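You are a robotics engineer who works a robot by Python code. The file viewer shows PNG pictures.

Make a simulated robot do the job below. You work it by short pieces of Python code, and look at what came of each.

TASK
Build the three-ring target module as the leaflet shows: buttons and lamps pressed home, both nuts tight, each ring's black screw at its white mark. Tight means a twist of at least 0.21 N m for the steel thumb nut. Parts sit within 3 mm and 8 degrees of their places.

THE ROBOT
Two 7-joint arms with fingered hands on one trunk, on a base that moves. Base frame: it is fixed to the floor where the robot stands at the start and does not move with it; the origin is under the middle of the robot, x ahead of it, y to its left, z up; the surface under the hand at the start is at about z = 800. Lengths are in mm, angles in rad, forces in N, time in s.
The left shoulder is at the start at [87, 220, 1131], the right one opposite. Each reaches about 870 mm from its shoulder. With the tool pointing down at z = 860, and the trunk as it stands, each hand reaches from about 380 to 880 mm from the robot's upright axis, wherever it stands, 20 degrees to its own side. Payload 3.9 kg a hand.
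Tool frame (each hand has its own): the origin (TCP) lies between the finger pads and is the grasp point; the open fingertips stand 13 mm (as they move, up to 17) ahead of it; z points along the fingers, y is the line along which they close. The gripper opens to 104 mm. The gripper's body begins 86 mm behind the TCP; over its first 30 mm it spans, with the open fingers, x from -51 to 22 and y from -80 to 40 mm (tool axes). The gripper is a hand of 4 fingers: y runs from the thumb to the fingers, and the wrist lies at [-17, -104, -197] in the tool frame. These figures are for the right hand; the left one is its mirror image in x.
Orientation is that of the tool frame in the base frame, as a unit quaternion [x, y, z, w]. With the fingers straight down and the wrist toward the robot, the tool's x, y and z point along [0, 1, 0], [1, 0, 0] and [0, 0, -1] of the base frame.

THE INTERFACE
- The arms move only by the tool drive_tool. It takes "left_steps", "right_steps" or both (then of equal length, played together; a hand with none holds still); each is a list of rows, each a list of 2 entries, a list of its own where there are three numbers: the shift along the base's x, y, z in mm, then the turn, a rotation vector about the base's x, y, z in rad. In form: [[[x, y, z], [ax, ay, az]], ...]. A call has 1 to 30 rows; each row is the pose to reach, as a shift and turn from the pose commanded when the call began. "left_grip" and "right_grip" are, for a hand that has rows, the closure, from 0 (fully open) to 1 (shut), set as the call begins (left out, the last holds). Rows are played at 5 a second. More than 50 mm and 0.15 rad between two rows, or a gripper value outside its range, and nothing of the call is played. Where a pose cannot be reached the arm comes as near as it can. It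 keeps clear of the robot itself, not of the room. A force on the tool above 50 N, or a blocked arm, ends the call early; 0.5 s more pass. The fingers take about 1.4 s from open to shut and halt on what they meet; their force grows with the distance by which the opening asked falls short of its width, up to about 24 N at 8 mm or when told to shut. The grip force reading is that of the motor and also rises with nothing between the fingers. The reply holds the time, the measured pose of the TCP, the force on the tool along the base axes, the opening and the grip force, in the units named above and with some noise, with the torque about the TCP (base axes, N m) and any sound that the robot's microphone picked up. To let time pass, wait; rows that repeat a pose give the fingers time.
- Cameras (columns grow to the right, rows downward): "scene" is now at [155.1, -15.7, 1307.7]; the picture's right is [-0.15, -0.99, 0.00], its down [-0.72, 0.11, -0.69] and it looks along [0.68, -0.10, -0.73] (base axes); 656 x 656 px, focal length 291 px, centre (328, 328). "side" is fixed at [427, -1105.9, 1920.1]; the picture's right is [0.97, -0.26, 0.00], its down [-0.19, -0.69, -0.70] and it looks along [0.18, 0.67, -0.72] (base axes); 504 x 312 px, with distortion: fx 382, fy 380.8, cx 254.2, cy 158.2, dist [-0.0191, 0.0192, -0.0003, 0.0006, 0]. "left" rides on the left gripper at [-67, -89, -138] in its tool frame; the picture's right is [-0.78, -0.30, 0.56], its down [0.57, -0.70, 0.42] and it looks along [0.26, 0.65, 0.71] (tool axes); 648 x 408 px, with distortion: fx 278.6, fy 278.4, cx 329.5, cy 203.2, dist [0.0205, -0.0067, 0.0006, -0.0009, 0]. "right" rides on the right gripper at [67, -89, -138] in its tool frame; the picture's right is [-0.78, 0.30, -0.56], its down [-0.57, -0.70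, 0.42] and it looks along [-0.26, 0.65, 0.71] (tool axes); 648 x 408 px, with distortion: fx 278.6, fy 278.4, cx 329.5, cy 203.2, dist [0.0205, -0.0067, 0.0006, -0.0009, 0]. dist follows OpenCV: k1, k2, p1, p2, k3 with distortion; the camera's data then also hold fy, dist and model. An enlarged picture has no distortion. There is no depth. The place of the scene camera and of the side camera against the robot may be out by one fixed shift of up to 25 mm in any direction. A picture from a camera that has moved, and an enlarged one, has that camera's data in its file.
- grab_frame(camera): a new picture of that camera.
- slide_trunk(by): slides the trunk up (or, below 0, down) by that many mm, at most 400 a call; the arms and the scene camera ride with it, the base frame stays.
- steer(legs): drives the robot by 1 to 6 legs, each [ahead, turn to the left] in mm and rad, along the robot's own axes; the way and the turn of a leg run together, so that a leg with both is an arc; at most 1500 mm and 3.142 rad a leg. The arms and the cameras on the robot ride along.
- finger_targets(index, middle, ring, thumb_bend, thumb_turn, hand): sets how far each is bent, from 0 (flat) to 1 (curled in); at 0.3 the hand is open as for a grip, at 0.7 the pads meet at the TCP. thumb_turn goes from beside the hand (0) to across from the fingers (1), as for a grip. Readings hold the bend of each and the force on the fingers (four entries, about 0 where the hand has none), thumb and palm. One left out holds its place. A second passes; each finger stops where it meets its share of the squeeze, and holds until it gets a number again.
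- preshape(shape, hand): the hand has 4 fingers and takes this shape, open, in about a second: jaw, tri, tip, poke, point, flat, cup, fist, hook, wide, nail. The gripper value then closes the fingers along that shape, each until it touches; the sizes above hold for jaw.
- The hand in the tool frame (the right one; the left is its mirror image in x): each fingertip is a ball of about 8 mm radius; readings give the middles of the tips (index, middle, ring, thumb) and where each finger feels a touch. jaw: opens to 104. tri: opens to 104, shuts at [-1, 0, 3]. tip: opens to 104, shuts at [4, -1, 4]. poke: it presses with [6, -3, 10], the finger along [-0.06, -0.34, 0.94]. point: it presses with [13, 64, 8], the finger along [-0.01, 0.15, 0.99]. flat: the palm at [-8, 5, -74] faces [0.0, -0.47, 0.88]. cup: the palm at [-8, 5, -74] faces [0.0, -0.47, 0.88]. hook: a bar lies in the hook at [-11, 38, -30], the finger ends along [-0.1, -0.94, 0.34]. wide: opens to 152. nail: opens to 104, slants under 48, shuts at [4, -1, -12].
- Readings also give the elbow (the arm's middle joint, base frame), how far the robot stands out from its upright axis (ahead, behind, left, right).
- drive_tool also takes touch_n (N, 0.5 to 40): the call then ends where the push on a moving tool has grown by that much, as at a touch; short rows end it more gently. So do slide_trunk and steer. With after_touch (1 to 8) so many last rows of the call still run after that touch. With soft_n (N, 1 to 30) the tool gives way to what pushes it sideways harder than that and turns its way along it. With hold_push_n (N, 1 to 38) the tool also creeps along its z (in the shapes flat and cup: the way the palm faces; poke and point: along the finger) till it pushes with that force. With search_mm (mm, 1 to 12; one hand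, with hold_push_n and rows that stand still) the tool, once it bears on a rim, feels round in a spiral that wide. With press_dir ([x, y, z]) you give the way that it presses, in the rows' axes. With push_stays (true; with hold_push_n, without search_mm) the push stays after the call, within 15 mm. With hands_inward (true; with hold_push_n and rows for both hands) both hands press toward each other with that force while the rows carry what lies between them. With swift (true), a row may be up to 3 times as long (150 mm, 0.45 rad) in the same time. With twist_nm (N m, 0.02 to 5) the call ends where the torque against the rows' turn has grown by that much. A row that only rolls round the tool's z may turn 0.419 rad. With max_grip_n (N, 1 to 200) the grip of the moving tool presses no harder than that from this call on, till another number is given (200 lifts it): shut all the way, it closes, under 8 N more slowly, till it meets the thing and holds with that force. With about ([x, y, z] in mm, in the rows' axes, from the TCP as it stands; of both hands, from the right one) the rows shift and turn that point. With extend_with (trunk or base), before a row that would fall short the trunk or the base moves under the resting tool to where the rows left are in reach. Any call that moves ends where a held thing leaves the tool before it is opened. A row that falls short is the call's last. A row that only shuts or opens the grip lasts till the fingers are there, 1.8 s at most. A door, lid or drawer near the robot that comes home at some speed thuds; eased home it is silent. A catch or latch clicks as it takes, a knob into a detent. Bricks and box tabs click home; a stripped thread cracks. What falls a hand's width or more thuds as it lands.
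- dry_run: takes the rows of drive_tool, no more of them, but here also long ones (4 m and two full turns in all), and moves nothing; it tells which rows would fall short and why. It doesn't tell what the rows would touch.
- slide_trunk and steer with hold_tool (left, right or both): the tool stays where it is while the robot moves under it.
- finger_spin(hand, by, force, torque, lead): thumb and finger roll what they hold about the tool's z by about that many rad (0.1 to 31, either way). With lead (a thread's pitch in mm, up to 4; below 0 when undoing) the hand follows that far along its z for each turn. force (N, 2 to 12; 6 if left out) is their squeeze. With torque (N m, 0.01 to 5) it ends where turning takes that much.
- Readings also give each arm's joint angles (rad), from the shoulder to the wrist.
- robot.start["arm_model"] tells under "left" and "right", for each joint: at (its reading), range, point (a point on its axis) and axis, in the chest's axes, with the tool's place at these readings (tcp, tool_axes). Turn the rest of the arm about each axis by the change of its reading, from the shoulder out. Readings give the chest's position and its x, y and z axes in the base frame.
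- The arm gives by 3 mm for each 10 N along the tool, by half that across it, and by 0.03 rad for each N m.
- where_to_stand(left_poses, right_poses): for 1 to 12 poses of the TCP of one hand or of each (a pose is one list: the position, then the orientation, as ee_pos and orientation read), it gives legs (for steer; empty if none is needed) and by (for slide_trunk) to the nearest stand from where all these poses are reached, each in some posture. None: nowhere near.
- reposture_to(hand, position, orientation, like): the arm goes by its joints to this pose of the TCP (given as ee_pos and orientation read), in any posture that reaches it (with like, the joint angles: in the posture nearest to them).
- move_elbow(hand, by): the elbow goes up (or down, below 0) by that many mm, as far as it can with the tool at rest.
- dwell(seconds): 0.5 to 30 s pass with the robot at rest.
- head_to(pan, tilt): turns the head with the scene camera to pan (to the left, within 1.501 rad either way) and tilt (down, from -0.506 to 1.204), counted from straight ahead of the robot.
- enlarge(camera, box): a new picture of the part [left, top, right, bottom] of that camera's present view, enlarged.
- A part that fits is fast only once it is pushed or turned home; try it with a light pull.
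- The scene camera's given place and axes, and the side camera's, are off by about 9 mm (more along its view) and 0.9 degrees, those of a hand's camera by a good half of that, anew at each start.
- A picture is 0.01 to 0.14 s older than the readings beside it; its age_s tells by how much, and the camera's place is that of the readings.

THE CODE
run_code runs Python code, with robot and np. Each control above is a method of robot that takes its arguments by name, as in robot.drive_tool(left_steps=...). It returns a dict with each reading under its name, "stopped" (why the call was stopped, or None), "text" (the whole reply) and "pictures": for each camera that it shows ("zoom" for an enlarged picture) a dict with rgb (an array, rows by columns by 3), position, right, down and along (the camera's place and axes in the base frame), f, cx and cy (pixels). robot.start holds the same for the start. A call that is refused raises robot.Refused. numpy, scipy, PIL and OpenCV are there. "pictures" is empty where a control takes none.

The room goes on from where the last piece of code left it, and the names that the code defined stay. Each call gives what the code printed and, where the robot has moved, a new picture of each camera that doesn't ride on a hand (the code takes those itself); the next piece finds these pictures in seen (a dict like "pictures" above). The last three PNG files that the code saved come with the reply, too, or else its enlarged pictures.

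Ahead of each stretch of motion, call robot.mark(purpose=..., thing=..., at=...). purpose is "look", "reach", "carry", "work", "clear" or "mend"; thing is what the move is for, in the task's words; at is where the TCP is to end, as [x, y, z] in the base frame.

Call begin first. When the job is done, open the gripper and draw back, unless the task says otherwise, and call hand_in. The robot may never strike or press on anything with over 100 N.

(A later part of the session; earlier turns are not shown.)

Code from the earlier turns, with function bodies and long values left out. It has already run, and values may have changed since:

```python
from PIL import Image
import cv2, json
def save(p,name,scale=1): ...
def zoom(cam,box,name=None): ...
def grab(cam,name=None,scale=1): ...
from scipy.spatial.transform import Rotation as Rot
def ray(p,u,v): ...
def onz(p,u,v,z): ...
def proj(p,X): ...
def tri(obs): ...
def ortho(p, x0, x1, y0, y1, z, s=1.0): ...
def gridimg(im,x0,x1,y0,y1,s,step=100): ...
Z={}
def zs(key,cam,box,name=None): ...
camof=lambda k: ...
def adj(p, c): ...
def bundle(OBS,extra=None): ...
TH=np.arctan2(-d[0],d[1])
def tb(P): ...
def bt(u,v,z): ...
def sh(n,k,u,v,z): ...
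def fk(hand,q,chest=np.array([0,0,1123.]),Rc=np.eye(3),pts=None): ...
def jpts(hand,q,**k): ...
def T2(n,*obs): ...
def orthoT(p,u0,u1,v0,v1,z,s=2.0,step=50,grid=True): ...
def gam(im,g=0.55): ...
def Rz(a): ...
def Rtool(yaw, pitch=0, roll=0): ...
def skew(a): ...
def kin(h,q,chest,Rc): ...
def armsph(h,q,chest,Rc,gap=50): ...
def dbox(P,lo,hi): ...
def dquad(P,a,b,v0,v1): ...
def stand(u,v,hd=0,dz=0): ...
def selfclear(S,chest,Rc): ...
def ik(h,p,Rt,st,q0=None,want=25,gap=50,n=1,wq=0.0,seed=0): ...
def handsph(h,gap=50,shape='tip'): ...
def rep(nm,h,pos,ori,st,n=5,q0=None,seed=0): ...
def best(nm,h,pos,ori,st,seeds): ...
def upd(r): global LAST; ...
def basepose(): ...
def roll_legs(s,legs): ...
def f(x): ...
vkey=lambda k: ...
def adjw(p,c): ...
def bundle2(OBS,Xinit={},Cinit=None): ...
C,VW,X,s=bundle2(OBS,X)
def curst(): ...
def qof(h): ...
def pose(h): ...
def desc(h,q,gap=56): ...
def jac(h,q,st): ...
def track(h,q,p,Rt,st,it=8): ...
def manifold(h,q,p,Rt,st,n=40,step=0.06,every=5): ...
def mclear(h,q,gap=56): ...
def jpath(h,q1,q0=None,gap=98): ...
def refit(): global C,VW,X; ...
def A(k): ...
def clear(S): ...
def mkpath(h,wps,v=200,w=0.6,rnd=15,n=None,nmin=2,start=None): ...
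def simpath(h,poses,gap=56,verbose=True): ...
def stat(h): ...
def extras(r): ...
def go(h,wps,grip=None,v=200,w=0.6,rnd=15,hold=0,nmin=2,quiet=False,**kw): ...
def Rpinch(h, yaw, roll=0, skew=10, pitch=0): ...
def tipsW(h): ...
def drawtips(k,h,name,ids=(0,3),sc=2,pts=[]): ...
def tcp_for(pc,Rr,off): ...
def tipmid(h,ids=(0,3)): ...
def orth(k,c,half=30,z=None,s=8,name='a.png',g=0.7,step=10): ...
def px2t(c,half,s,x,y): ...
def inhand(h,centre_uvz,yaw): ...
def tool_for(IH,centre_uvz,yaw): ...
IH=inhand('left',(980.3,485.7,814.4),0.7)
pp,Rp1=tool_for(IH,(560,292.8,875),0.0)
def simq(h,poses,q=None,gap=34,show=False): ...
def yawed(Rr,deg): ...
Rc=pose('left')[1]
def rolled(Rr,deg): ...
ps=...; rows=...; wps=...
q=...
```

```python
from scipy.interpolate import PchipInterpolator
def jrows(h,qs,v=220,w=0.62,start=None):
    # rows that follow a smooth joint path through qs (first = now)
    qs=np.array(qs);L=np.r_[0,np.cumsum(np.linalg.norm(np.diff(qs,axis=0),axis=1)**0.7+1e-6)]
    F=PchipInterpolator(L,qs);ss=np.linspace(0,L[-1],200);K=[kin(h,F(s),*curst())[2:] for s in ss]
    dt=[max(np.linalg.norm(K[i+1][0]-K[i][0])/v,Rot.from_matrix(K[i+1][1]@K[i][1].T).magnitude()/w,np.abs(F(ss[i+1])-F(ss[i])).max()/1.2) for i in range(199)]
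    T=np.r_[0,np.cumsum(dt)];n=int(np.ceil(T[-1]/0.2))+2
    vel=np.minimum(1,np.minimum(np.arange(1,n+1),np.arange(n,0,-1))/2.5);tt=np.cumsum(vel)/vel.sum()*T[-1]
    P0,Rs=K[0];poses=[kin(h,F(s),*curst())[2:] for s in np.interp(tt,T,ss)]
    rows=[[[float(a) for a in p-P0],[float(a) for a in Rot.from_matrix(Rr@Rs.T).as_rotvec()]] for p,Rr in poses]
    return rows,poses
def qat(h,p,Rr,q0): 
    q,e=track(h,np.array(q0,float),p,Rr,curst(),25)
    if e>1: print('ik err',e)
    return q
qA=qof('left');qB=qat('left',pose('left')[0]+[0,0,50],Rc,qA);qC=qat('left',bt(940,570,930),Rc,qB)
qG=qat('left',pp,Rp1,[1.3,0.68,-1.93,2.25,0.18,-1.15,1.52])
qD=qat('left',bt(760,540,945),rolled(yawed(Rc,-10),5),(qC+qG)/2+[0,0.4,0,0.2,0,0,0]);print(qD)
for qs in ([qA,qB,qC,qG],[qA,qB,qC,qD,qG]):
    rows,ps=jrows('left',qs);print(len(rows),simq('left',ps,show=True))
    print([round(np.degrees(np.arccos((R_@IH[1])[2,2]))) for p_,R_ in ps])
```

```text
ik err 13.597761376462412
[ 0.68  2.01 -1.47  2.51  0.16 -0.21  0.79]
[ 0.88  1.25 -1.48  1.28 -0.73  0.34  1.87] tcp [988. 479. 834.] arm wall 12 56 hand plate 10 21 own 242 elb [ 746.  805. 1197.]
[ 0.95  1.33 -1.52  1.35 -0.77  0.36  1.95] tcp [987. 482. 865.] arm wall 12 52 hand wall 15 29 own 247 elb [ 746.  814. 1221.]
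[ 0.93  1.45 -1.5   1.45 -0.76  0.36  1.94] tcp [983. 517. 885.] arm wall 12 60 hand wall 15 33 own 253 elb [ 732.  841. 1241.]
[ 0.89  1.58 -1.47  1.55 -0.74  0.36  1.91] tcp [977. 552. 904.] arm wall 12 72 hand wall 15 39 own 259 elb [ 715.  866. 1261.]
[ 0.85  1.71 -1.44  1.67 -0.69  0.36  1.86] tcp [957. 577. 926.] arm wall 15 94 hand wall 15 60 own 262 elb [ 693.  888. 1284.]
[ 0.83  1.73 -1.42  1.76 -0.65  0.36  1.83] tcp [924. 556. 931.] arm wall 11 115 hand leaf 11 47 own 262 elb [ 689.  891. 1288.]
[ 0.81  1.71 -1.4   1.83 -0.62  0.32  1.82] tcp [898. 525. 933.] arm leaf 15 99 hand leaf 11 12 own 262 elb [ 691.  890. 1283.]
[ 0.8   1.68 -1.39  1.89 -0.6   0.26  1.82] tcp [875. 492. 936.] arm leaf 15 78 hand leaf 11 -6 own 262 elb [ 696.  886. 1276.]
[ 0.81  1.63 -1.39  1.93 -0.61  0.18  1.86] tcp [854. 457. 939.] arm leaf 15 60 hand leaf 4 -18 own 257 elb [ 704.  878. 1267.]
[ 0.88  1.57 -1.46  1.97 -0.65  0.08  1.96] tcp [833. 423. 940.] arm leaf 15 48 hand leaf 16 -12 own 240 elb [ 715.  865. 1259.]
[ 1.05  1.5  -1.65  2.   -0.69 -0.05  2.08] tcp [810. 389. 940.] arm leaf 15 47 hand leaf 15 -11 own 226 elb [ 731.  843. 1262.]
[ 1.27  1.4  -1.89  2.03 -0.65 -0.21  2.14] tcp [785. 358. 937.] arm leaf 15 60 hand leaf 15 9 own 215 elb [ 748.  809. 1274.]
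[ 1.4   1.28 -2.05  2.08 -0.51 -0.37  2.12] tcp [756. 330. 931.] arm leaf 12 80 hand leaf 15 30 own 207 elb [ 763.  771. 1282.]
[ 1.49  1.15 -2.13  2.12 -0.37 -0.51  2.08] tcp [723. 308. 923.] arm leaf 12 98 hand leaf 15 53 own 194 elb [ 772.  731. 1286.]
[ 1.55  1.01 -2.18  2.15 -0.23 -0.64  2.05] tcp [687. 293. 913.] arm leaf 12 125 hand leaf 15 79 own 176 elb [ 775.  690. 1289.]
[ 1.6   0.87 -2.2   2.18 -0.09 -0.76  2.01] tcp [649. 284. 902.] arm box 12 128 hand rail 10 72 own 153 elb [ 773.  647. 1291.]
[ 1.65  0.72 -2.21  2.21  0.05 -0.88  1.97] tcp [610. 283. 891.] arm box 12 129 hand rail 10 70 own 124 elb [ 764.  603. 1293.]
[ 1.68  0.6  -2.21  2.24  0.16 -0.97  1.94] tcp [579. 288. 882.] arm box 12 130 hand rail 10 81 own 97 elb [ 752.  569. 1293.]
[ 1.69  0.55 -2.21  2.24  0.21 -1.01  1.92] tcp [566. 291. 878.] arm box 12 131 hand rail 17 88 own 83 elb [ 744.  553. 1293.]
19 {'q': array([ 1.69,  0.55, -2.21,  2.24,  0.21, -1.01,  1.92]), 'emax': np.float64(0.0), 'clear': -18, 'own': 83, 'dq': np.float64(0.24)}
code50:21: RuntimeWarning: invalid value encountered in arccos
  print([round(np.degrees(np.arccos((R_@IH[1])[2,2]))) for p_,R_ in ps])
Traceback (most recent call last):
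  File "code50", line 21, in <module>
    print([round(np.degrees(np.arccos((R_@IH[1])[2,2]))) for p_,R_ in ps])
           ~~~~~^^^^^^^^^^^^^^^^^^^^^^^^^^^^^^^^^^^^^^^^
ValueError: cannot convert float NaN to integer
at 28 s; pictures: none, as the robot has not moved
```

```python
qC=qat('left',bt(935,560,900),Rc,qB)
qD=qat('left',bt(815,548,900),rolled(Rc,0),[0.85,1.6,-1.5,2.15,-0.6,0.0,1.85]);print(qD)
best_=None
for yd in (-15,0,15):
  for rd in (0,10):
    for q5 in (-0.6,-0.2,0.2):
        Rd=rolled(yawed(Rc,yd),rd)
        qD=qat('left',bt(815,552,900),Rd,[1.0,1.6,-1.6,2.15,q5,0.0,1.3-q5]);qE=qat('left',bt(722,440,905),Rp1,[1.2,1.2,-1.85,2.3,0,-0.7,1.6])
        rows,ps=jrows('left',[qA,qB,qC,qD,qE,qG]);o=simq('left',ps);print(yd,rd,q5,qD,len(rows),o)
        if o['emax']<2 and o['q'][5]<0 and o['clear']>=15 and (best_ is None or len(rows)<best_[0]): best_=(len(rows),rows,ps)
if best_: simq('left',best_[2],show=True)
```

```text
[ 1.66  1.78 -2.5   2.12 -0.68 -0.04  1.83]
-15 0 -0.6 [ 0.7   1.82 -1.46  2.06 -0.6   0.23  1.54] 19 {'q': array([ 1.73,  0.53, -2.23,  2.24,  0.21, -1.  ,  1.96]), 'emax': np.float64(87.8), 'clear': 18, 'own': 83, 'dq': np.float64(0.99)}
-15 0 -0.2 [ 1.16  1.82 -1.97  2.09 -0.42  0.18  1.35] 18 {'q': array([ 0.01,  0.25, -0.67,  2.19, -2.86,  1.34,  3.  ]), 'emax': np.float64(111.6), 'clear': 11, 'own': 44, 'dq': np.float64(1.05)}
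-15 0 0.2 [ 1.46  1.81 -2.3   2.11 -0.24  0.15  1.17] 19 {'q': array([ 0.01,  0.25, -0.67,  2.19, -2.86,  1.34,  3.  ]), 'emax': np.float64(109.0), 'clear': 16, 'own': 44, 'dq': np.float64(0.93)}
-15 10 -0.6 [ 0.44  1.84 -1.24  2.16 -0.58  0.01  1.39] 18 {'q': array([ 1.11,  0.7 , -1.79,  2.24,  0.15, -1.21,  1.36]), 'emax': np.float64(0.0), 'clear': 18, 'own': 71, 'dq': np.float64(0.3)}
-15 10 -0.2 [ 0.44  1.84 -1.26  2.19 -0.41 -0.02  1.2 ] 18 {'q': array([ 1.26,  0.69, -1.9 ,  2.25,  0.17, -1.16,  1.49]), 'emax': np.float64(0.0), 'clear': 16, 'own': 77, 'dq': np.float64(0.49)}
-15 10 0.2 [ 0.4   1.84 -1.19  2.14 -0.69  0.03  1.5 ] 19 {'q': array([ 1.02,  0.7 , -1.72,  2.24,  0.13, -1.23,  1.28]), 'emax': np.float64(0.0), 'clear': 20, 'own': 67, 'dq': np.float64(0.21)}
0 0 -0.6 [ 1.25  1.83 -1.97  2.07 -1.26  0.11  2.43] 20 {'q': array([ 0.01,  0.25, -0.67,  2.19, -2.86,  1.34,  3.  ]), 'emax': np.float64(76.2), 'clear': 20, 'own': 44, 'dq': np.float64(0.48)}
0 0 -0.2 [ 1.16  1.85 -2.01  2.26 -0.02 -0.14  1.11] 18 {'q': array([ 0.01,  0.25, -0.67,  2.19, -2.86,  1.34,  3.  ]), 'emax': np.float64(106.8), 'clear': 15, 'own': 44, 'dq': np.float64(0.98)}
0 0 0.2 [ 1.03  1.85 -1.87  2.28  0.05 -0.16  1.05] 18 {'q': array([ 0.01,  0.25, -0.67,  2.19, -2.86,  1.34,  3.  ]), 'emax': np.float64(108.8), 'clear': 13, 'own': 44, 'dq': np.float64(1.16)}
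0 10 -0.6 [ 1.5   1.81 -2.41  2.26 -0.47 -0.31  1.45] 19 {'q': array([ 0.01,  0.25, -0.67,  2.19, -2.86,  1.34,  3.  ]), 'emax': np.float64(119.3), 'clear': 20, 'own': 44, 'dq': np.float64(0.87)}
0 10 -0.2 [ 1.18  1.83 -2.08  2.28 -0.37 -0.32  1.34] 18 {'q': array([ 1.18,  0.69, -1.84,  2.25,  0.16, -1.19,  1.42]), 'emax': np.float64(160.9), 'clear': 11, 'own': 73, 'dq': np.float64(2.68)}
0 10 0.2 [ 0.72  1.84 -1.58  2.31 -0.25 -0.33  1.22] 18 {'q': array([ 1.56,  0.61, -2.12,  2.25,  0.2 , -1.06,  1.78]), 'emax': np.float64(0.2), 'clear': 14, 'own': 83, 'dq': np.float64(0.67)}
15 0 -0.6 [ 1.66  1.79 -2.56  2.28 -0.25 -0.36  1.56] 20 {'q': array([ 0.01,  0.25, -0.67,  2.19, -2.86,  1.34,  3.  ]), 'emax': np.float64(143.4), 'clear': 14, 'own': 44, 'dq': np.float64(0.67)}
15 0 -0.2 [ 1.22  1.83 -2.09  2.32 -0.12 -0.39  1.41] 18 {'q': array([ 0.91,  0.69, -1.64,  2.24,  0.11, -1.26,  1.18]), 'emax': np.float64(18.8), 'clear': 9, 'own': 64, 'dq': np.float64(0.93)}
15 0 0.2 [ 0.64  1.83 -1.47  2.34  0.01 -0.41  1.28] 18 {'q': array([ 1.6 ,  0.59, -2.15,  2.25,  0.2 , -1.05,  1.82]), 'emax': np.float64(14.5), 'clear': 11, 'own': 83, 'dq': np.float64(0.87)}
15 10 -0.6 [ 1.63  1.72 -2.57  2.34 -0.3  -0.61  1.53] 20 {'q': array([ 1.59,  0.59, -2.14,  2.25,  0.2 , -1.05,  1.81]), 'emax': np.float64(37.6), 'clear': -7, 'own': 83, 'dq': np.float64(0.78)}
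15 10 -0.2 [ 1.34  1.77 -2.25  2.36 -0.24 -0.62  1.43] 19 {'q': array([ 1.6 ,  0.59, -2.15,  2.25,  0.2 , -1.05,  1.82]), 'emax': np.float64(23.3), 'clear': 2, 'own': 83, 'dq': np.float64(0.58)}
15 10 0.2 [ 0.46  1.77 -1.3   2.39 -0.08 -0.65  1.23] 20 {'q': array([ 1.32,  0.67, -1.95,  2.25,  0.18, -1.15,  1.55]), 'emax': np.float64(0.0), 'clear': 2, 'own': 80, 'dq': np.float64(0.52)}
[ 0.88  1.25 -1.48  1.28 -0.73  0.34  1.87] tcp [988. 479. 835.] arm wall 12 56 hand plate 10 21 own 243 elb [ 746.  805. 1198.]
[ 0.95  1.33 -1.52  1.35 -0.77  0.36  1.95] tcp [987. 484. 867.] arm wall 12 52 hand wall 15 30 own 247 elb [ 745.  815. 1222.]
[ 0.9   1.47 -1.49  1.48 -0.75  0.35  1.93] tcp [975. 520. 884.] arm wall 12 68 hand wall 15 41 own 255 elb [ 728.  847. 1243.]
[ 0.83  1.61 -1.45  1.63 -0.71  0.33  1.87] tcp [952. 553. 897.] arm wall 12 95 hand wall 15 64 own 260 elb [ 707.  875. 1263.]
[ 0.74  1.71 -1.41  1.78 -0.66  0.28  1.78] tcp [912. 563. 899.] arm leaf 15 124 hand leaf 11 54 own 263 elb [ 689.  893. 1277.]
[ 0.63  1.78 -1.36  1.93 -0.63  0.2   1.61] tcp [871. 567. 895.] arm leaf 15 131 hand leaf 11 46 own 265 elb [ 675.  904. 1288.]
[ 0.52  1.83 -1.31  2.08 -0.59  0.09  1.44] tcp [834. 564. 894.] arm leaf 15 139 hand leaf 12 42 own 237 elb [ 664.  912. 1297.]
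[ 0.49  1.84 -1.29  2.2  -0.57 -0.04  1.39] tcp [807. 537. 907.] arm leaf 15 137 hand leaf 15 29 own 201 elb [ 662.  913. 1298.]
[ 0.79  1.79 -1.59  2.28 -0.5  -0.17  1.41] tcp [787. 502. 918.] arm leaf 15 128 hand leaf 15 18 own 173 elb [ 675.  903. 1295.]
[ 0.92  1.73 -1.71  2.35 -0.29 -0.29  1.31] tcp [766. 473. 922.] arm leaf 15 123 hand leaf 15 30 own 153 elb [ 689.  891. 1287.]
[ 1.02  1.64 -1.8   2.41 -0.09 -0.43  1.22] tcp [743. 452. 919.] arm leaf 15 124 hand leaf 15 43 own 139 elb [ 706.  874. 1279.]
[ 1.1   1.5  -1.86  2.44  0.08 -0.65  1.16] tcp [720. 438. 903.] arm leaf 15 129 hand leaf 15 52 own 128 elb [ 731.  842. 1263.]
[ 1.11  1.31 -1.86  2.42  0.13 -0.82  1.19] tcp [691. 413. 883.] arm box 12 138 hand box 10 37 own 112 elb [ 753.  801. 1237.]
[ 1.11  1.15 -1.86  2.38  0.15 -0.95  1.23] tcp [661. 386. 872.] arm box 12 129 hand box 10 44 own 98 elb [ 764.  760. 1212.]
[ 1.11  0.99 -1.84  2.34  0.16 -1.04  1.27] tcp [631. 356. 867.] arm box 12 123 hand rail 13 41 own 90 elb [ 768.  721. 1190.]
[ 1.11  0.85 -1.82  2.29  0.16 -1.12  1.31] tcp [602. 326. 869.] arm box 12 121 hand rail 13 56 own 82 elb [ 766.  685. 1171.]
[ 1.11  0.75 -1.8   2.26  0.15 -1.18  1.34] tcp [578. 303. 874.] arm box 12 122 hand rail 13 76 own 75 elb [ 760.  658. 1159.]
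[ 1.11  0.7  -1.79  2.24  0.15 -1.21  1.36] tcp [566. 291. 878.] arm box 12 125 hand rail 17 88 own 71 elb [ 757.  645. 1153.]
at 28 s; pictures: none, as the robot has not moved
```

```python
Rs_=rolled(yawed(Rc,-12),4)
wps=[(pose('left')[0]+[0,0,50],None),(bt(930,565,905),None),(bt(800,570,925),Rs_)]
rows,ps=mkpath('left',wps,v=200,rnd=25);o=simq('left',ps);print(o)
pp,Rp1=tool_for(IH,(560,292.8,880),0.0)
for g in ([1.0,0.7,-1.7,2.24,0.13,-1.23,1.26],[1.3,0.68,-1.93,2.25,0.18,-1.15,1.52]):
    qG=qat('left',pp,Rp1,g);print(qG,jpath('left',qG,o['q'],34))
    for t in np.linspace(0,1,7): print('   ',desc('left',o['q']*(1-t)+qG*t,34))
```

```text
{'q': array([ 0.61,  1.98, -1.41,  2.25, -0.39,  0.09,  1.31]), 'emax': np.float64(0.0), 'clear': 15, 'own': 211, 'dq': np.float64(0.16)}
[ 1.    0.7  -1.7   2.25  0.14 -1.24  1.26] (2, 75, 405)
    tcp [800. 570. 925.] arm leaf 15 163 hand leaf 15 62 own 211 elb [ 641.  918. 1333.]
    tcp [794. 499. 912.] arm leaf 15 116 hand leaf 15 5 own 184 elb [ 677.  903. 1285.]
    tcp [773. 435. 901.] arm leaf 15 89 hand leaf 15 10 own 167 elb [ 709.  874. 1241.]
    tcp [737. 380. 892.] arm leaf 15 99 hand leaf 15 34 own 160 elb [ 733.  832. 1202.]
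    tcp [688. 335. 885.] arm box 12 106 hand rail 10 61 own 130 elb [ 749.  780. 1169.]
    tcp [629. 305. 882.] arm box 12 114 hand rail 10 55 own 104 elb [ 755.  721. 1145.]
    tcp [566. 291. 883.] arm box 12 131 hand rail 13 91 own 67 elb [ 749.  660. 1129.]
[ 1.31  0.69 -1.92  2.26  0.19 -1.16  1.52] (4, 76, 408)
    tcp [800. 570. 925.] arm leaf 15 163 hand leaf 15 62 own 211 elb [ 641.  918. 1333.]
    tcp [791. 493. 917.] arm leaf 15 114 hand leaf 15 5 own 184 elb [ 679.  901. 1287.]
    tcp [765. 422. 911.] arm leaf 15 89 hand leaf 15 18 own 169 elb [ 715.  866. 1248.]
    tcp [724. 362. 905.] arm leaf 15 106 hand leaf 15 46 own 166 elb [ 744.  816. 1219.]
    tcp [672. 319. 899.] arm box 12 120 hand rail 10 70 own 140 elb [ 764.  755. 1202.]
    tcp [617. 295. 891.] arm box 12 125 hand rail 10 68 own 114 elb [ 771.  688. 1196.]
    tcp [566. 291. 883.] arm box 12 129 hand rail 13 91 own 78 elb [ 764.  619. 1200.]
at 28 s; pictures: none, as the robot has not moved
```

```python
wps=[(pose('left')[0]+[0,0,50],None),(bt(930,565,900),None),(bt(758,565,905),rolled(yawed(Rc,-15),0))]
rows,ps=mkpath('left',wps,v=200,rnd=25);o=simq('left',ps);print(o)
qG=qat('left',pp,Rp1,[1.2,0.68,-1.85,2.25,0.18,-1.15,1.45]);jp=jpath('left',qG,o['q'],34);print(jp)
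def repost(h,p,Rr,q):
    r=upd(robot.reposture_to(hand=h,position=[float(a) for a in p],orientation=[float(a) for a in Rot.from_matrix(Rr).as_quat()],like=[float(a) for a in q]));stat(h);extras(r);return r
if jp[0]>22 and o['emax']<2:
    robot.mark(purpose='carry',thing='green holder',at=[float(a) for a in bt(560,293,826)])
    r=go('left',wps,v=200,rnd=25)
    print(jpath('left',qG,None,34))
    zs('l_C7','left',[270,150,490,370],'a.png')
```

```text
{'q': array([ 0.5 ,  1.95, -1.36,  2.3 , -0.37,  0.08,  1.26]), 'emax': np.float64(0.0), 'clear': 15, 'own': 186, 'dq': np.float64(0.14)}
(22, 70, 374)
at 28 s; pictures: none, as the robot has not moved
```

```python
wps[-1]=(bt(745,560,905),wps[-1][1])
rows,ps=mkpath('left',wps,v=200,rnd=25);o=simq('left',ps);print(o,jpath('left',qG,o['q'],34))
robot.mark(purpose='carry',thing='green holder',at=[float(a) for a in bt(560,293,826)])
r=go('left',wps,v=200,rnd=25)
print(jpath('left',qG,None,34))
zs('l_C7','left',[270,150,490,370],'a.png')
```

```text
{'q': array([ 0.52,  1.94, -1.39,  2.32, -0.49,  0.06,  1.37]), 'emax': np.float64(0.0), 'clear': 15, 'own': 172, 'dq': np.float64(0.12)} (34, 72, 366)
left t 30.8 stopped None tcp [745.27 558.1  903.3 ] yaw -92.0 F [-0.4, -0.3, -0.6] T [0.01, 0.02, -0.02] gap 27.2 gf 14.1 [13.7, 0.0, 0.0, 0.0, 13.7, 0.0]
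  q [ 0.5   1.94 -1.38  2.32 -0.45  0.05  1.34] rm box 15 156 hand box 13 56 own 171 elb [ 647.  917. 1322.]
   left joints allow a turn about the tool's z of : [4.538, 0.0]
   left_touch : [[-8.4, 14.8, 4.1], None, None, [-1.1, -18.3, 3.4]]
(32, 70, 363)
at 31 s; pictures: scene, side, a.png
```

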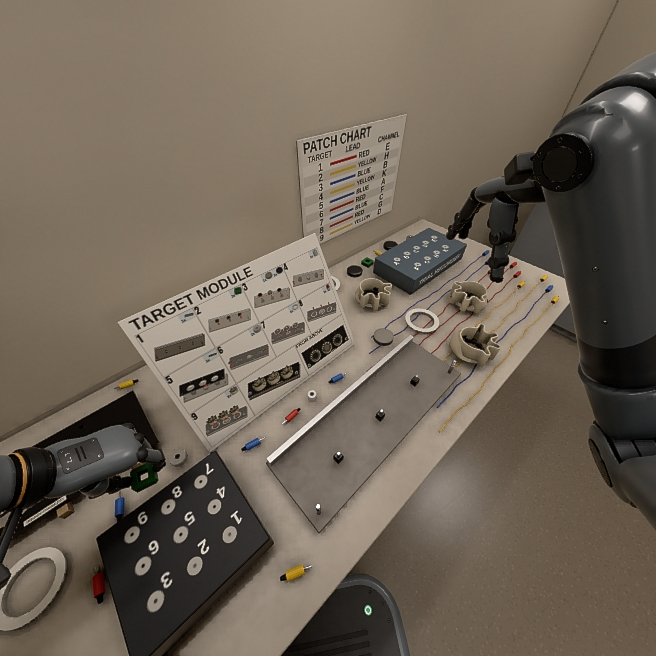

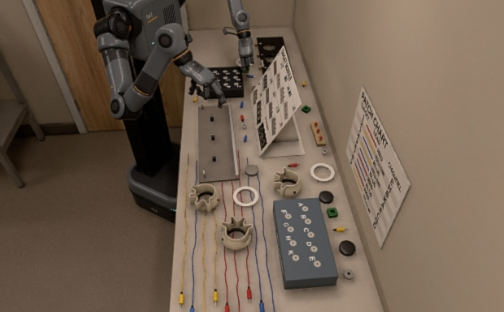

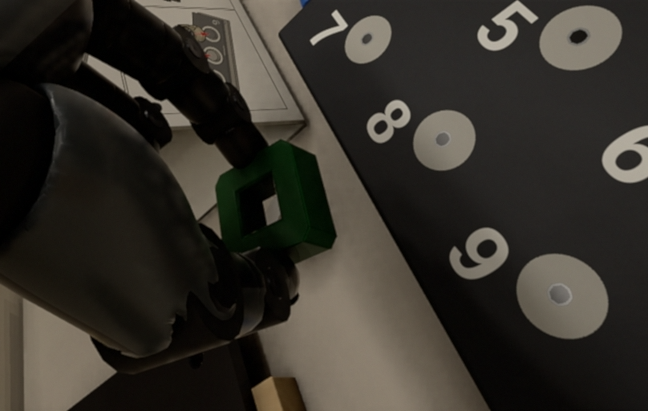

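```python
r=repost('left',pp,Rp1,qG);print(r['left_fingertips'])
zs('l_D1','left',[290,150,490,350],'a.png');zs('sc_D1','scene',[280,400,390,510],'b.png')
def sqedges(cen,Ro,w,z0,z1,ch=0):
    h=w/2
    pts=[(h,h),(-h,h),(-h,-h),(h,-h)] if not ch else [(h,h-ch),(h-ch,h),(-h+ch,h),(-h,h-ch),(-h,-h+ch),(-h+ch,-h),(h-ch,-h),(h,-h+ch)]
    E=[]
    for z in (z0,z1): E.append([cen+Ro@np.array([x,y,z]) for x,y in pts+pts[:1]])
    for x,y in pts: E.append([cen+Ro@np.array([x,y,z]) for z in(z0,z1)])
    return E
def circ(cen,Ro,rad,z=0,n=48): return [cen+Ro@np.array([rad*np.cos(a),rad*np.sin(a),z]) for a in np.linspace(0,2*np.pi,n+1)]
def overlay(k,sets,name,sc=2,g=0.6,crop=None):
    q=A(k);im=np.ascontiguousarray(gam(cv2.resize(Z[k]['rgb'],None,fx=sc,fy=sc,interpolation=cv2.INTER_CUBIC),g))
    cols=[(255,255,0),(255,0,255),(0,255,255),(255,60,60)]
    for j,E in enumerate(sets):
        for e in E:
            uv=((proj(q,e)+0.5)*sc-0.5);cv2.polylines(im,[np.round(uv*16).astype(np.int32)],False,cols[j%4],1,cv2.LINE_AA,4)
    if crop: im=im[crop[1]:crop[3],crop[0]:crop[2]]
    if name: Image.fromarray(im).save(name)
    return im
def held(h,IH):
    p,Rr=pose(h);return p+Rr@IH[0],Rr@IH[1]
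def holderE(c,Ro): return sqedges(c,Ro,34,0,-12,3)+sqedges(c,Ro,15,0,-12)[:2]
RT=Rz(TH)
def switchE(P): return sqedges(P,RT,14,-16,-32)+[circ(P,RT,3.5)]
for k,nm in(('l_D1','a.png'),('sc_D1','b.png')): overlay(k,[holderE(*held('left',IH)),switchE(X['pin1'])],nm)
```

```text
Traceback (most recent call last):
  File "code55", line 1, in <module>
    r=repost('left',pp,Rp1,qG);print(r['left_fingertips'])
  File "code53", line 5, in repost
    r=upd(robot.reposture_to(hand=h,position=[float(a) for a in p],orientation=[float(a) for a in Rot.from_matrix(Rr).as_quat()],like=[float(a) for a in q]));stat(h);extras(r);return r
          ~~~~~~~~~~~~~~~~~~^^^^^^^^^^^^^^^^^^^^^^^^^^^^^^^^^^^^^^^^^^^^^^^^^^^^^^^^^^^^^^^^^^^^^^^^^^^^^^^^^^^^^^^^^^^^^^^^^^^^^^^^^^^^^^^^^^^^^^^^^^^^^^^^
Refused: it found no way there; nothing moved
at 31 s; pictures: scene, side
```

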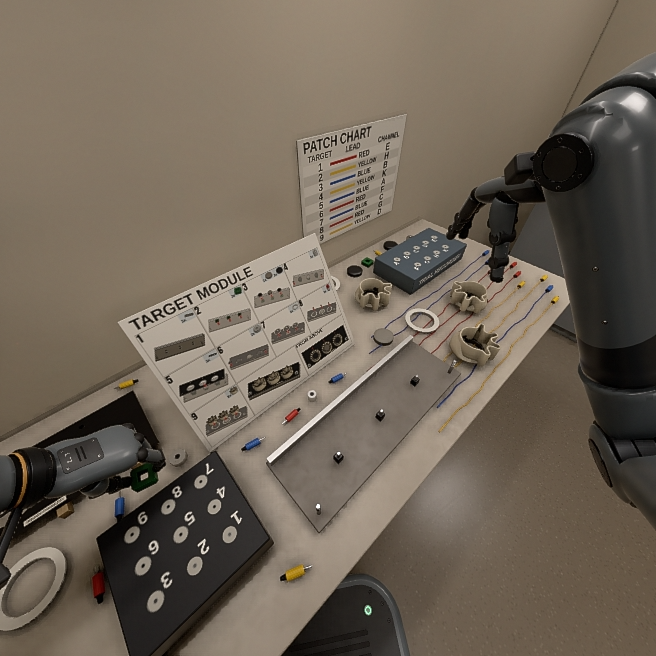

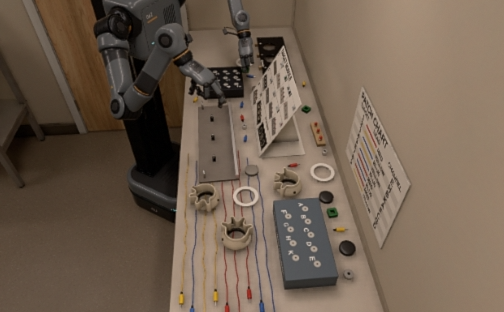

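```python
def sqedges(cen,Ro,w,z0,z1,ch=0):
    h=w/2
    pts=[(h,h),(-h,h),(-h,-h),(h,-h)] if not ch else [(h,h-ch),(h-ch,h),(-h+ch,h),(-h,h-ch),(-h,-h+ch),(-h+ch,-h),(h-ch,-h),(h,-h+ch)]
    E=[]
    for z in (z0,z1): E.append([cen+Ro@np.array([x,y,z]) for x,y in pts+pts[:1]])
    for x,y in pts: E.append([cen+Ro@np.array([x,y,z]) for z in(z0,z1)])
    return E
def circ(cen,Ro,rad,z=0,n=48): return [cen+Ro@np.array([rad*np.cos(a),rad*np.sin(a),z]) for a in np.linspace(0,2*np.pi,n+1)]
def overlay(k,sets,name,sc=2,g=0.6,crop=None):
    q=A(k);im=np.ascontiguousarray(gam(cv2.resize(Z[k]['rgb'],None,fx=sc,fy=sc,interpolation=cv2.INTER_CUBIC),g))
    cols=[(255,255,0),(255,0,255),(0,255,255),(255,60,60)]
    for j,E in enumerate(sets):
        for e in E:
            uv=((proj(q,e)+0.5)*sc-0.5);cv2.polylines(im,[np.round(uv*16).astype(np.int32)],False,cols[j%4],1,cv2.LINE_AA,4)
    if crop: im=im[crop[1]:crop[3],crop[0]:crop[2]]
    if name: Image.fromarray(im).save(name)
    return im
def held(h,IH):
    p,Rr=pose(h);return p+Rr@IH[0],Rr@IH[1]
def holderE(c,Ro): return sqedges(c,Ro,34,0,-12,3)+sqedges(c,Ro,15,0,-12)[:2]
RT=Rz(TH)
def switchE(P): return sqedges(P,RT,14,-16,-32)+[circ(P,RT,3.5)]
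rows,ps=jrows('left',[qof('left'),qG],v=180);print(len(rows),simq('left',ps,show=True))
print(robot.dry_run(left_steps=rows)['text'])
```

```text
[ 0.51  1.9  -1.38  2.32 -0.45  0.02  1.36] tcp [746. 546. 903.] arm box 15 153 hand leaf 15 56 own 166 elb [ 652.  916. 1314.]
[ 0.63  1.83 -1.48  2.29 -0.52 -0.04  1.48] tcp [747. 520. 902.] arm box 12 141 hand leaf 15 41 own 157 elb [ 665.  910. 1298.]
[ 0.75  1.74 -1.59  2.29 -0.49 -0.13  1.51] tcp [746. 489. 901.] arm box 12 127 hand leaf 15 32 own 148 elb [ 682.  899. 1281.]
[ 0.81  1.64 -1.64  2.28 -0.42 -0.23  1.51] tcp [741. 457. 901.] arm leaf 15 115 hand leaf 15 34 own 143 elb [ 699.  884. 1264.]
[ 0.87  1.54 -1.67  2.28 -0.35 -0.34  1.5 ] tcp [732. 427. 900.] arm leaf 15 107 hand leaf 15 39 own 141 elb [ 715.  865. 1248.]
[ 0.91  1.44 -1.7   2.28 -0.28 -0.44  1.5 ] tcp [720. 397. 899.] arm leaf 15 108 hand leaf 15 48 own 142 elb [ 730.  843. 1233.]
[ 0.96  1.33 -1.72  2.28 -0.2  -0.54  1.49] tcp [703. 370. 898.] arm box 12 109 hand leaf 15 60 own 145 elb [ 743.  818. 1219.]
[ 1.    1.22 -1.74  2.28 -0.13 -0.65  1.48] tcp [683. 346. 896.] arm box 12 111 hand rail 10 69 own 139 elb [ 754.  789. 1206.]
[ 1.04  1.11 -1.76  2.28 -0.05 -0.76  1.47] tcp [659. 325. 894.] arm box 12 114 hand rail 10 63 own 127 elb [ 762.  758. 1195.]
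[ 1.08  0.99 -1.78  2.27  0.02 -0.88  1.45] tcp [632. 308. 891.] arm box 12 118 hand rail 10 62 own 116 elb [ 767.  724. 1185.]
[ 1.12  0.87 -1.79  2.27  0.09 -1.02  1.43] tcp [603. 296. 888.] arm box 12 122 hand rail 10 70 own 100 elb [ 767.  687. 1177.]
[ 1.15  0.76 -1.81  2.26  0.15 -1.13  1.41] tcp [578. 292. 884.] arm box 12 126 hand rail 10 84 own 83 elb [ 763.  655. 1170.]
[ 1.17  0.7  -1.82  2.26  0.17 -1.2   1.4 ] tcp [566. 291. 883.] arm box 12 129 hand rail 13 91 own 73 elb [ 760.  638. 1167.]
13 {'q': array([ 1.17,  0.7 , -1.82,  2.26,  0.17, -1.2 ,  1.4 ]), 'emax': np.float64(0.0), 'clear': 32, 'own': 73, 'dq': np.float64(0.13)}
every row is in reach
left fingertips at the last pose, as now bent (base frame): [[595.0, 182.0, 879.0], [603.0, 207.0, 942.0], [621.0, 211.0, 952.0], [602.0, 226.0, 880.0]]
at 31 s; pictures: scene, side
```

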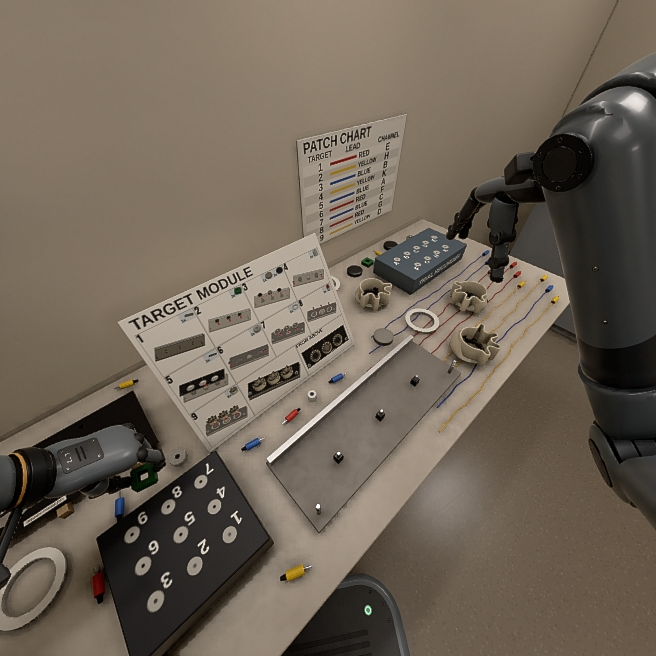

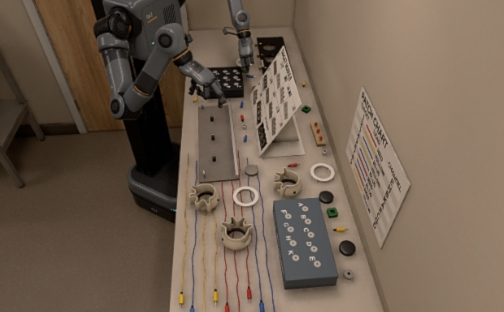

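```python
r=upd(robot.drive_tool(left_steps=rows));stat('left');extras(r);print(r['left_fingertips'])
zs('l_D1','left',[290,150,490,350]);zs('sc_D1','scene',[280,400,390,510])
for k,nm in(('l_D1','a.png'),('sc_D1','b.png')): overlay(k,[holderE(*held('left',IH)),switchE(X['pin1'])],nm)
```

```text
left t 33.8 stopped None tcp [562.34 292.48 885.  ] yaw -78.4 F [-0.6, 0.8, 0.3] T [0.02, -0.02, -0.01] gap 27.2 gf 13.8 [13.5, 0.1, 0.0, 0.0, 13.6, 0.0]
  q [ 0.92  0.7  -1.64  2.26  0.12 -1.27  1.19] rm box 12 135 hand rail 13 94 own 61 elb [ 740.  671. 1111.]
   left joints allow a turn about the tool's z of : [4.363, -1.396]
   left_touch : [[-7.3, 16.1, 4.0], None, None, [-1.6, -17.9, 3.5]]
[[-8.7, 20.2, 3.8], [11.3, -2.0, -56.8], [30.6, -4.9, -64.4], [-0.7, -24.0, 2.9]]
at 34 s; pictures: scene, side, a.png, b.png
```

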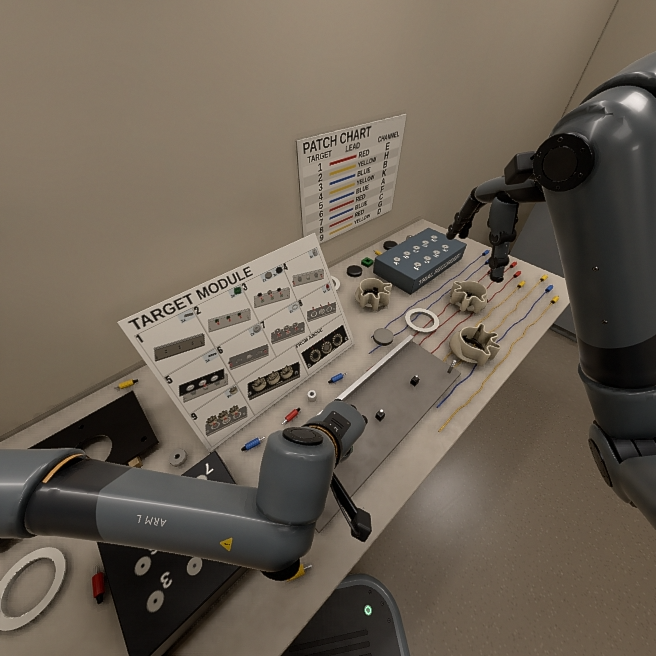

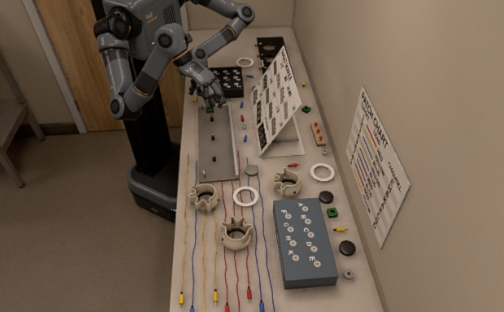

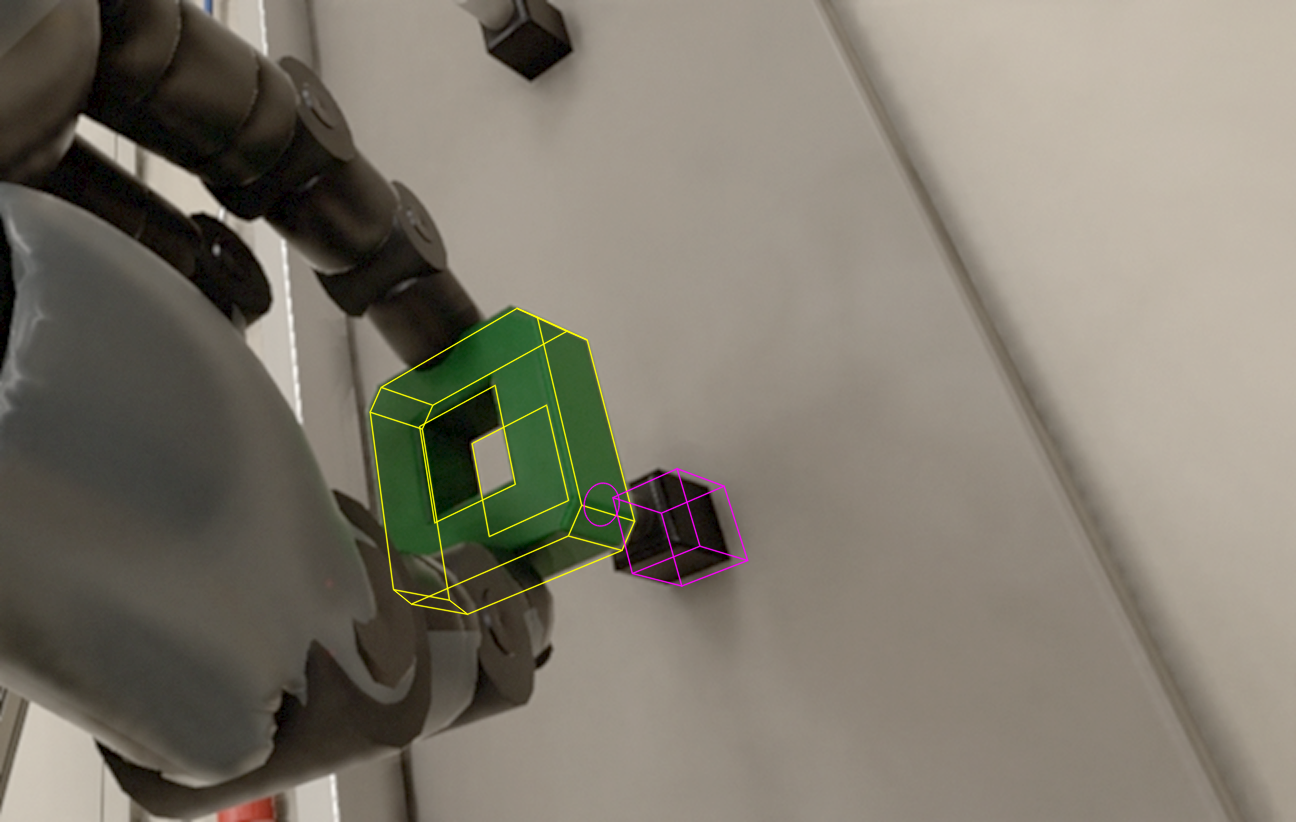

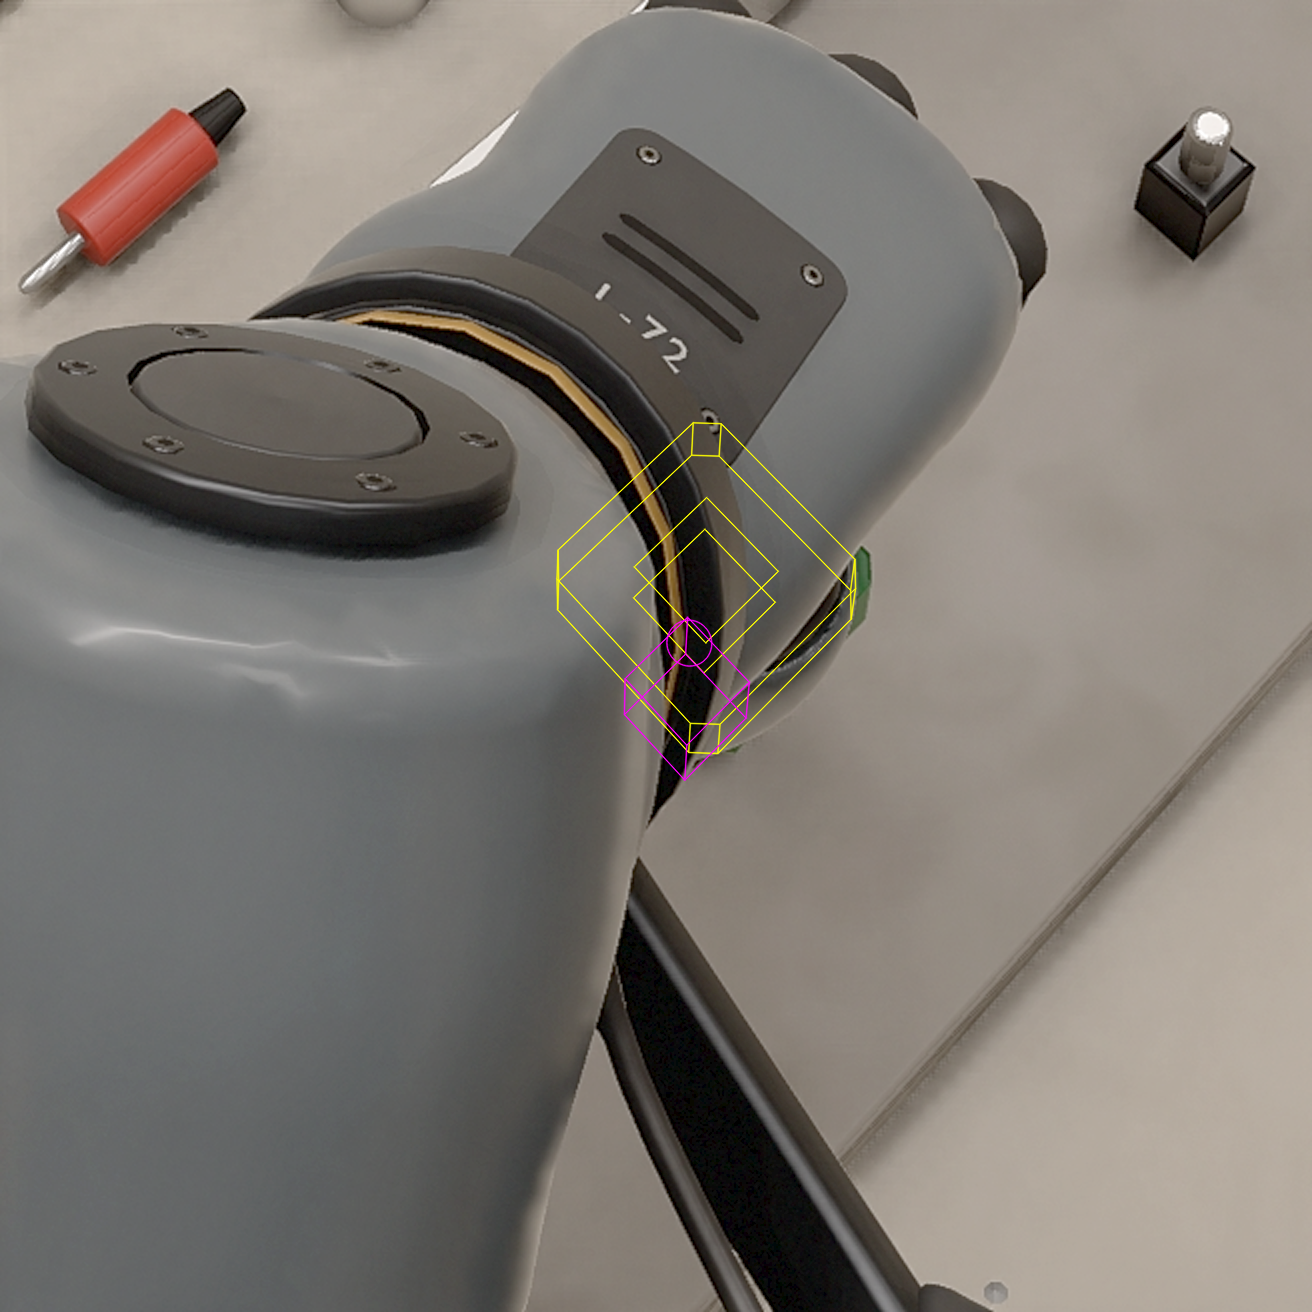

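```python
def shiftpx(k,pred,act,z,sc=2):
    return onz(A(k),(act[0]+.5)/sc-.5,(act[1]+.5)/sc-.5,z)-onz(A(k),(pred[0]+.5)/sc-.5,(pred[1]+.5)/sc-.5,z)
d=shiftpx('l_D1',(748,559),(729,557),812);d2=shiftpx('l_D1',(678,468),(660,469),828);print(tb(d),tb(d2))
Ppin=X['pin1']+(d+d2)/2*0.8+[0,0,1]
c,Ro=held('left',IH);print(tb(c),tb(Ppin),np.degrees(Rot.from_matrix(RT.T@Ro).as_rotvec()))
pt,Rt_=tool_for(IH,tb(Ppin)+[0,0,1],0.0)
r=go('left',[(pt+[0,0,18],Rt_),(pt,Rt_)],v=25,rnd=3,touch_n=3)
zs('l_D2','left',[290,170,430,310]);overlay('l_D2',[holderE(*held('left',IH)),switchE(Ppin)],'a.png');save(Z['l_D2'],'b.png',2)
```

```text
[ 3.39 -1.53  0.  ] [ 3.43 -1.19  0.  ]
[556.4  294.07 882.29] [562.77 291.75 844.49] [-0.14 -0.04 -0.23]
left t 36.3 stopped None tcp [570.64 289.2  846.  ] yaw -78.5 F [1.0, 0.6, -0.1] T [0.02, 0.01, -0.01] gap 27.2 gf 13.9 [13.6, 0.0, 0.0, 0.0, 13.5, 0.1]
  q [ 0.89  0.68 -1.68  2.16  0.06 -1.18  1.21] rm box 12 96 hand rail 17 58 own 72 elb [ 735.  673. 1100.]
   left joints allow a turn about the tool's z of : [1.047, -1.396]
   left_touch : [[-7.9, 16.6, 4.3], None, None, [-1.2, -18.7, 2.4]]
at 36 s; pictures: scene, side, a.png, b.png
```

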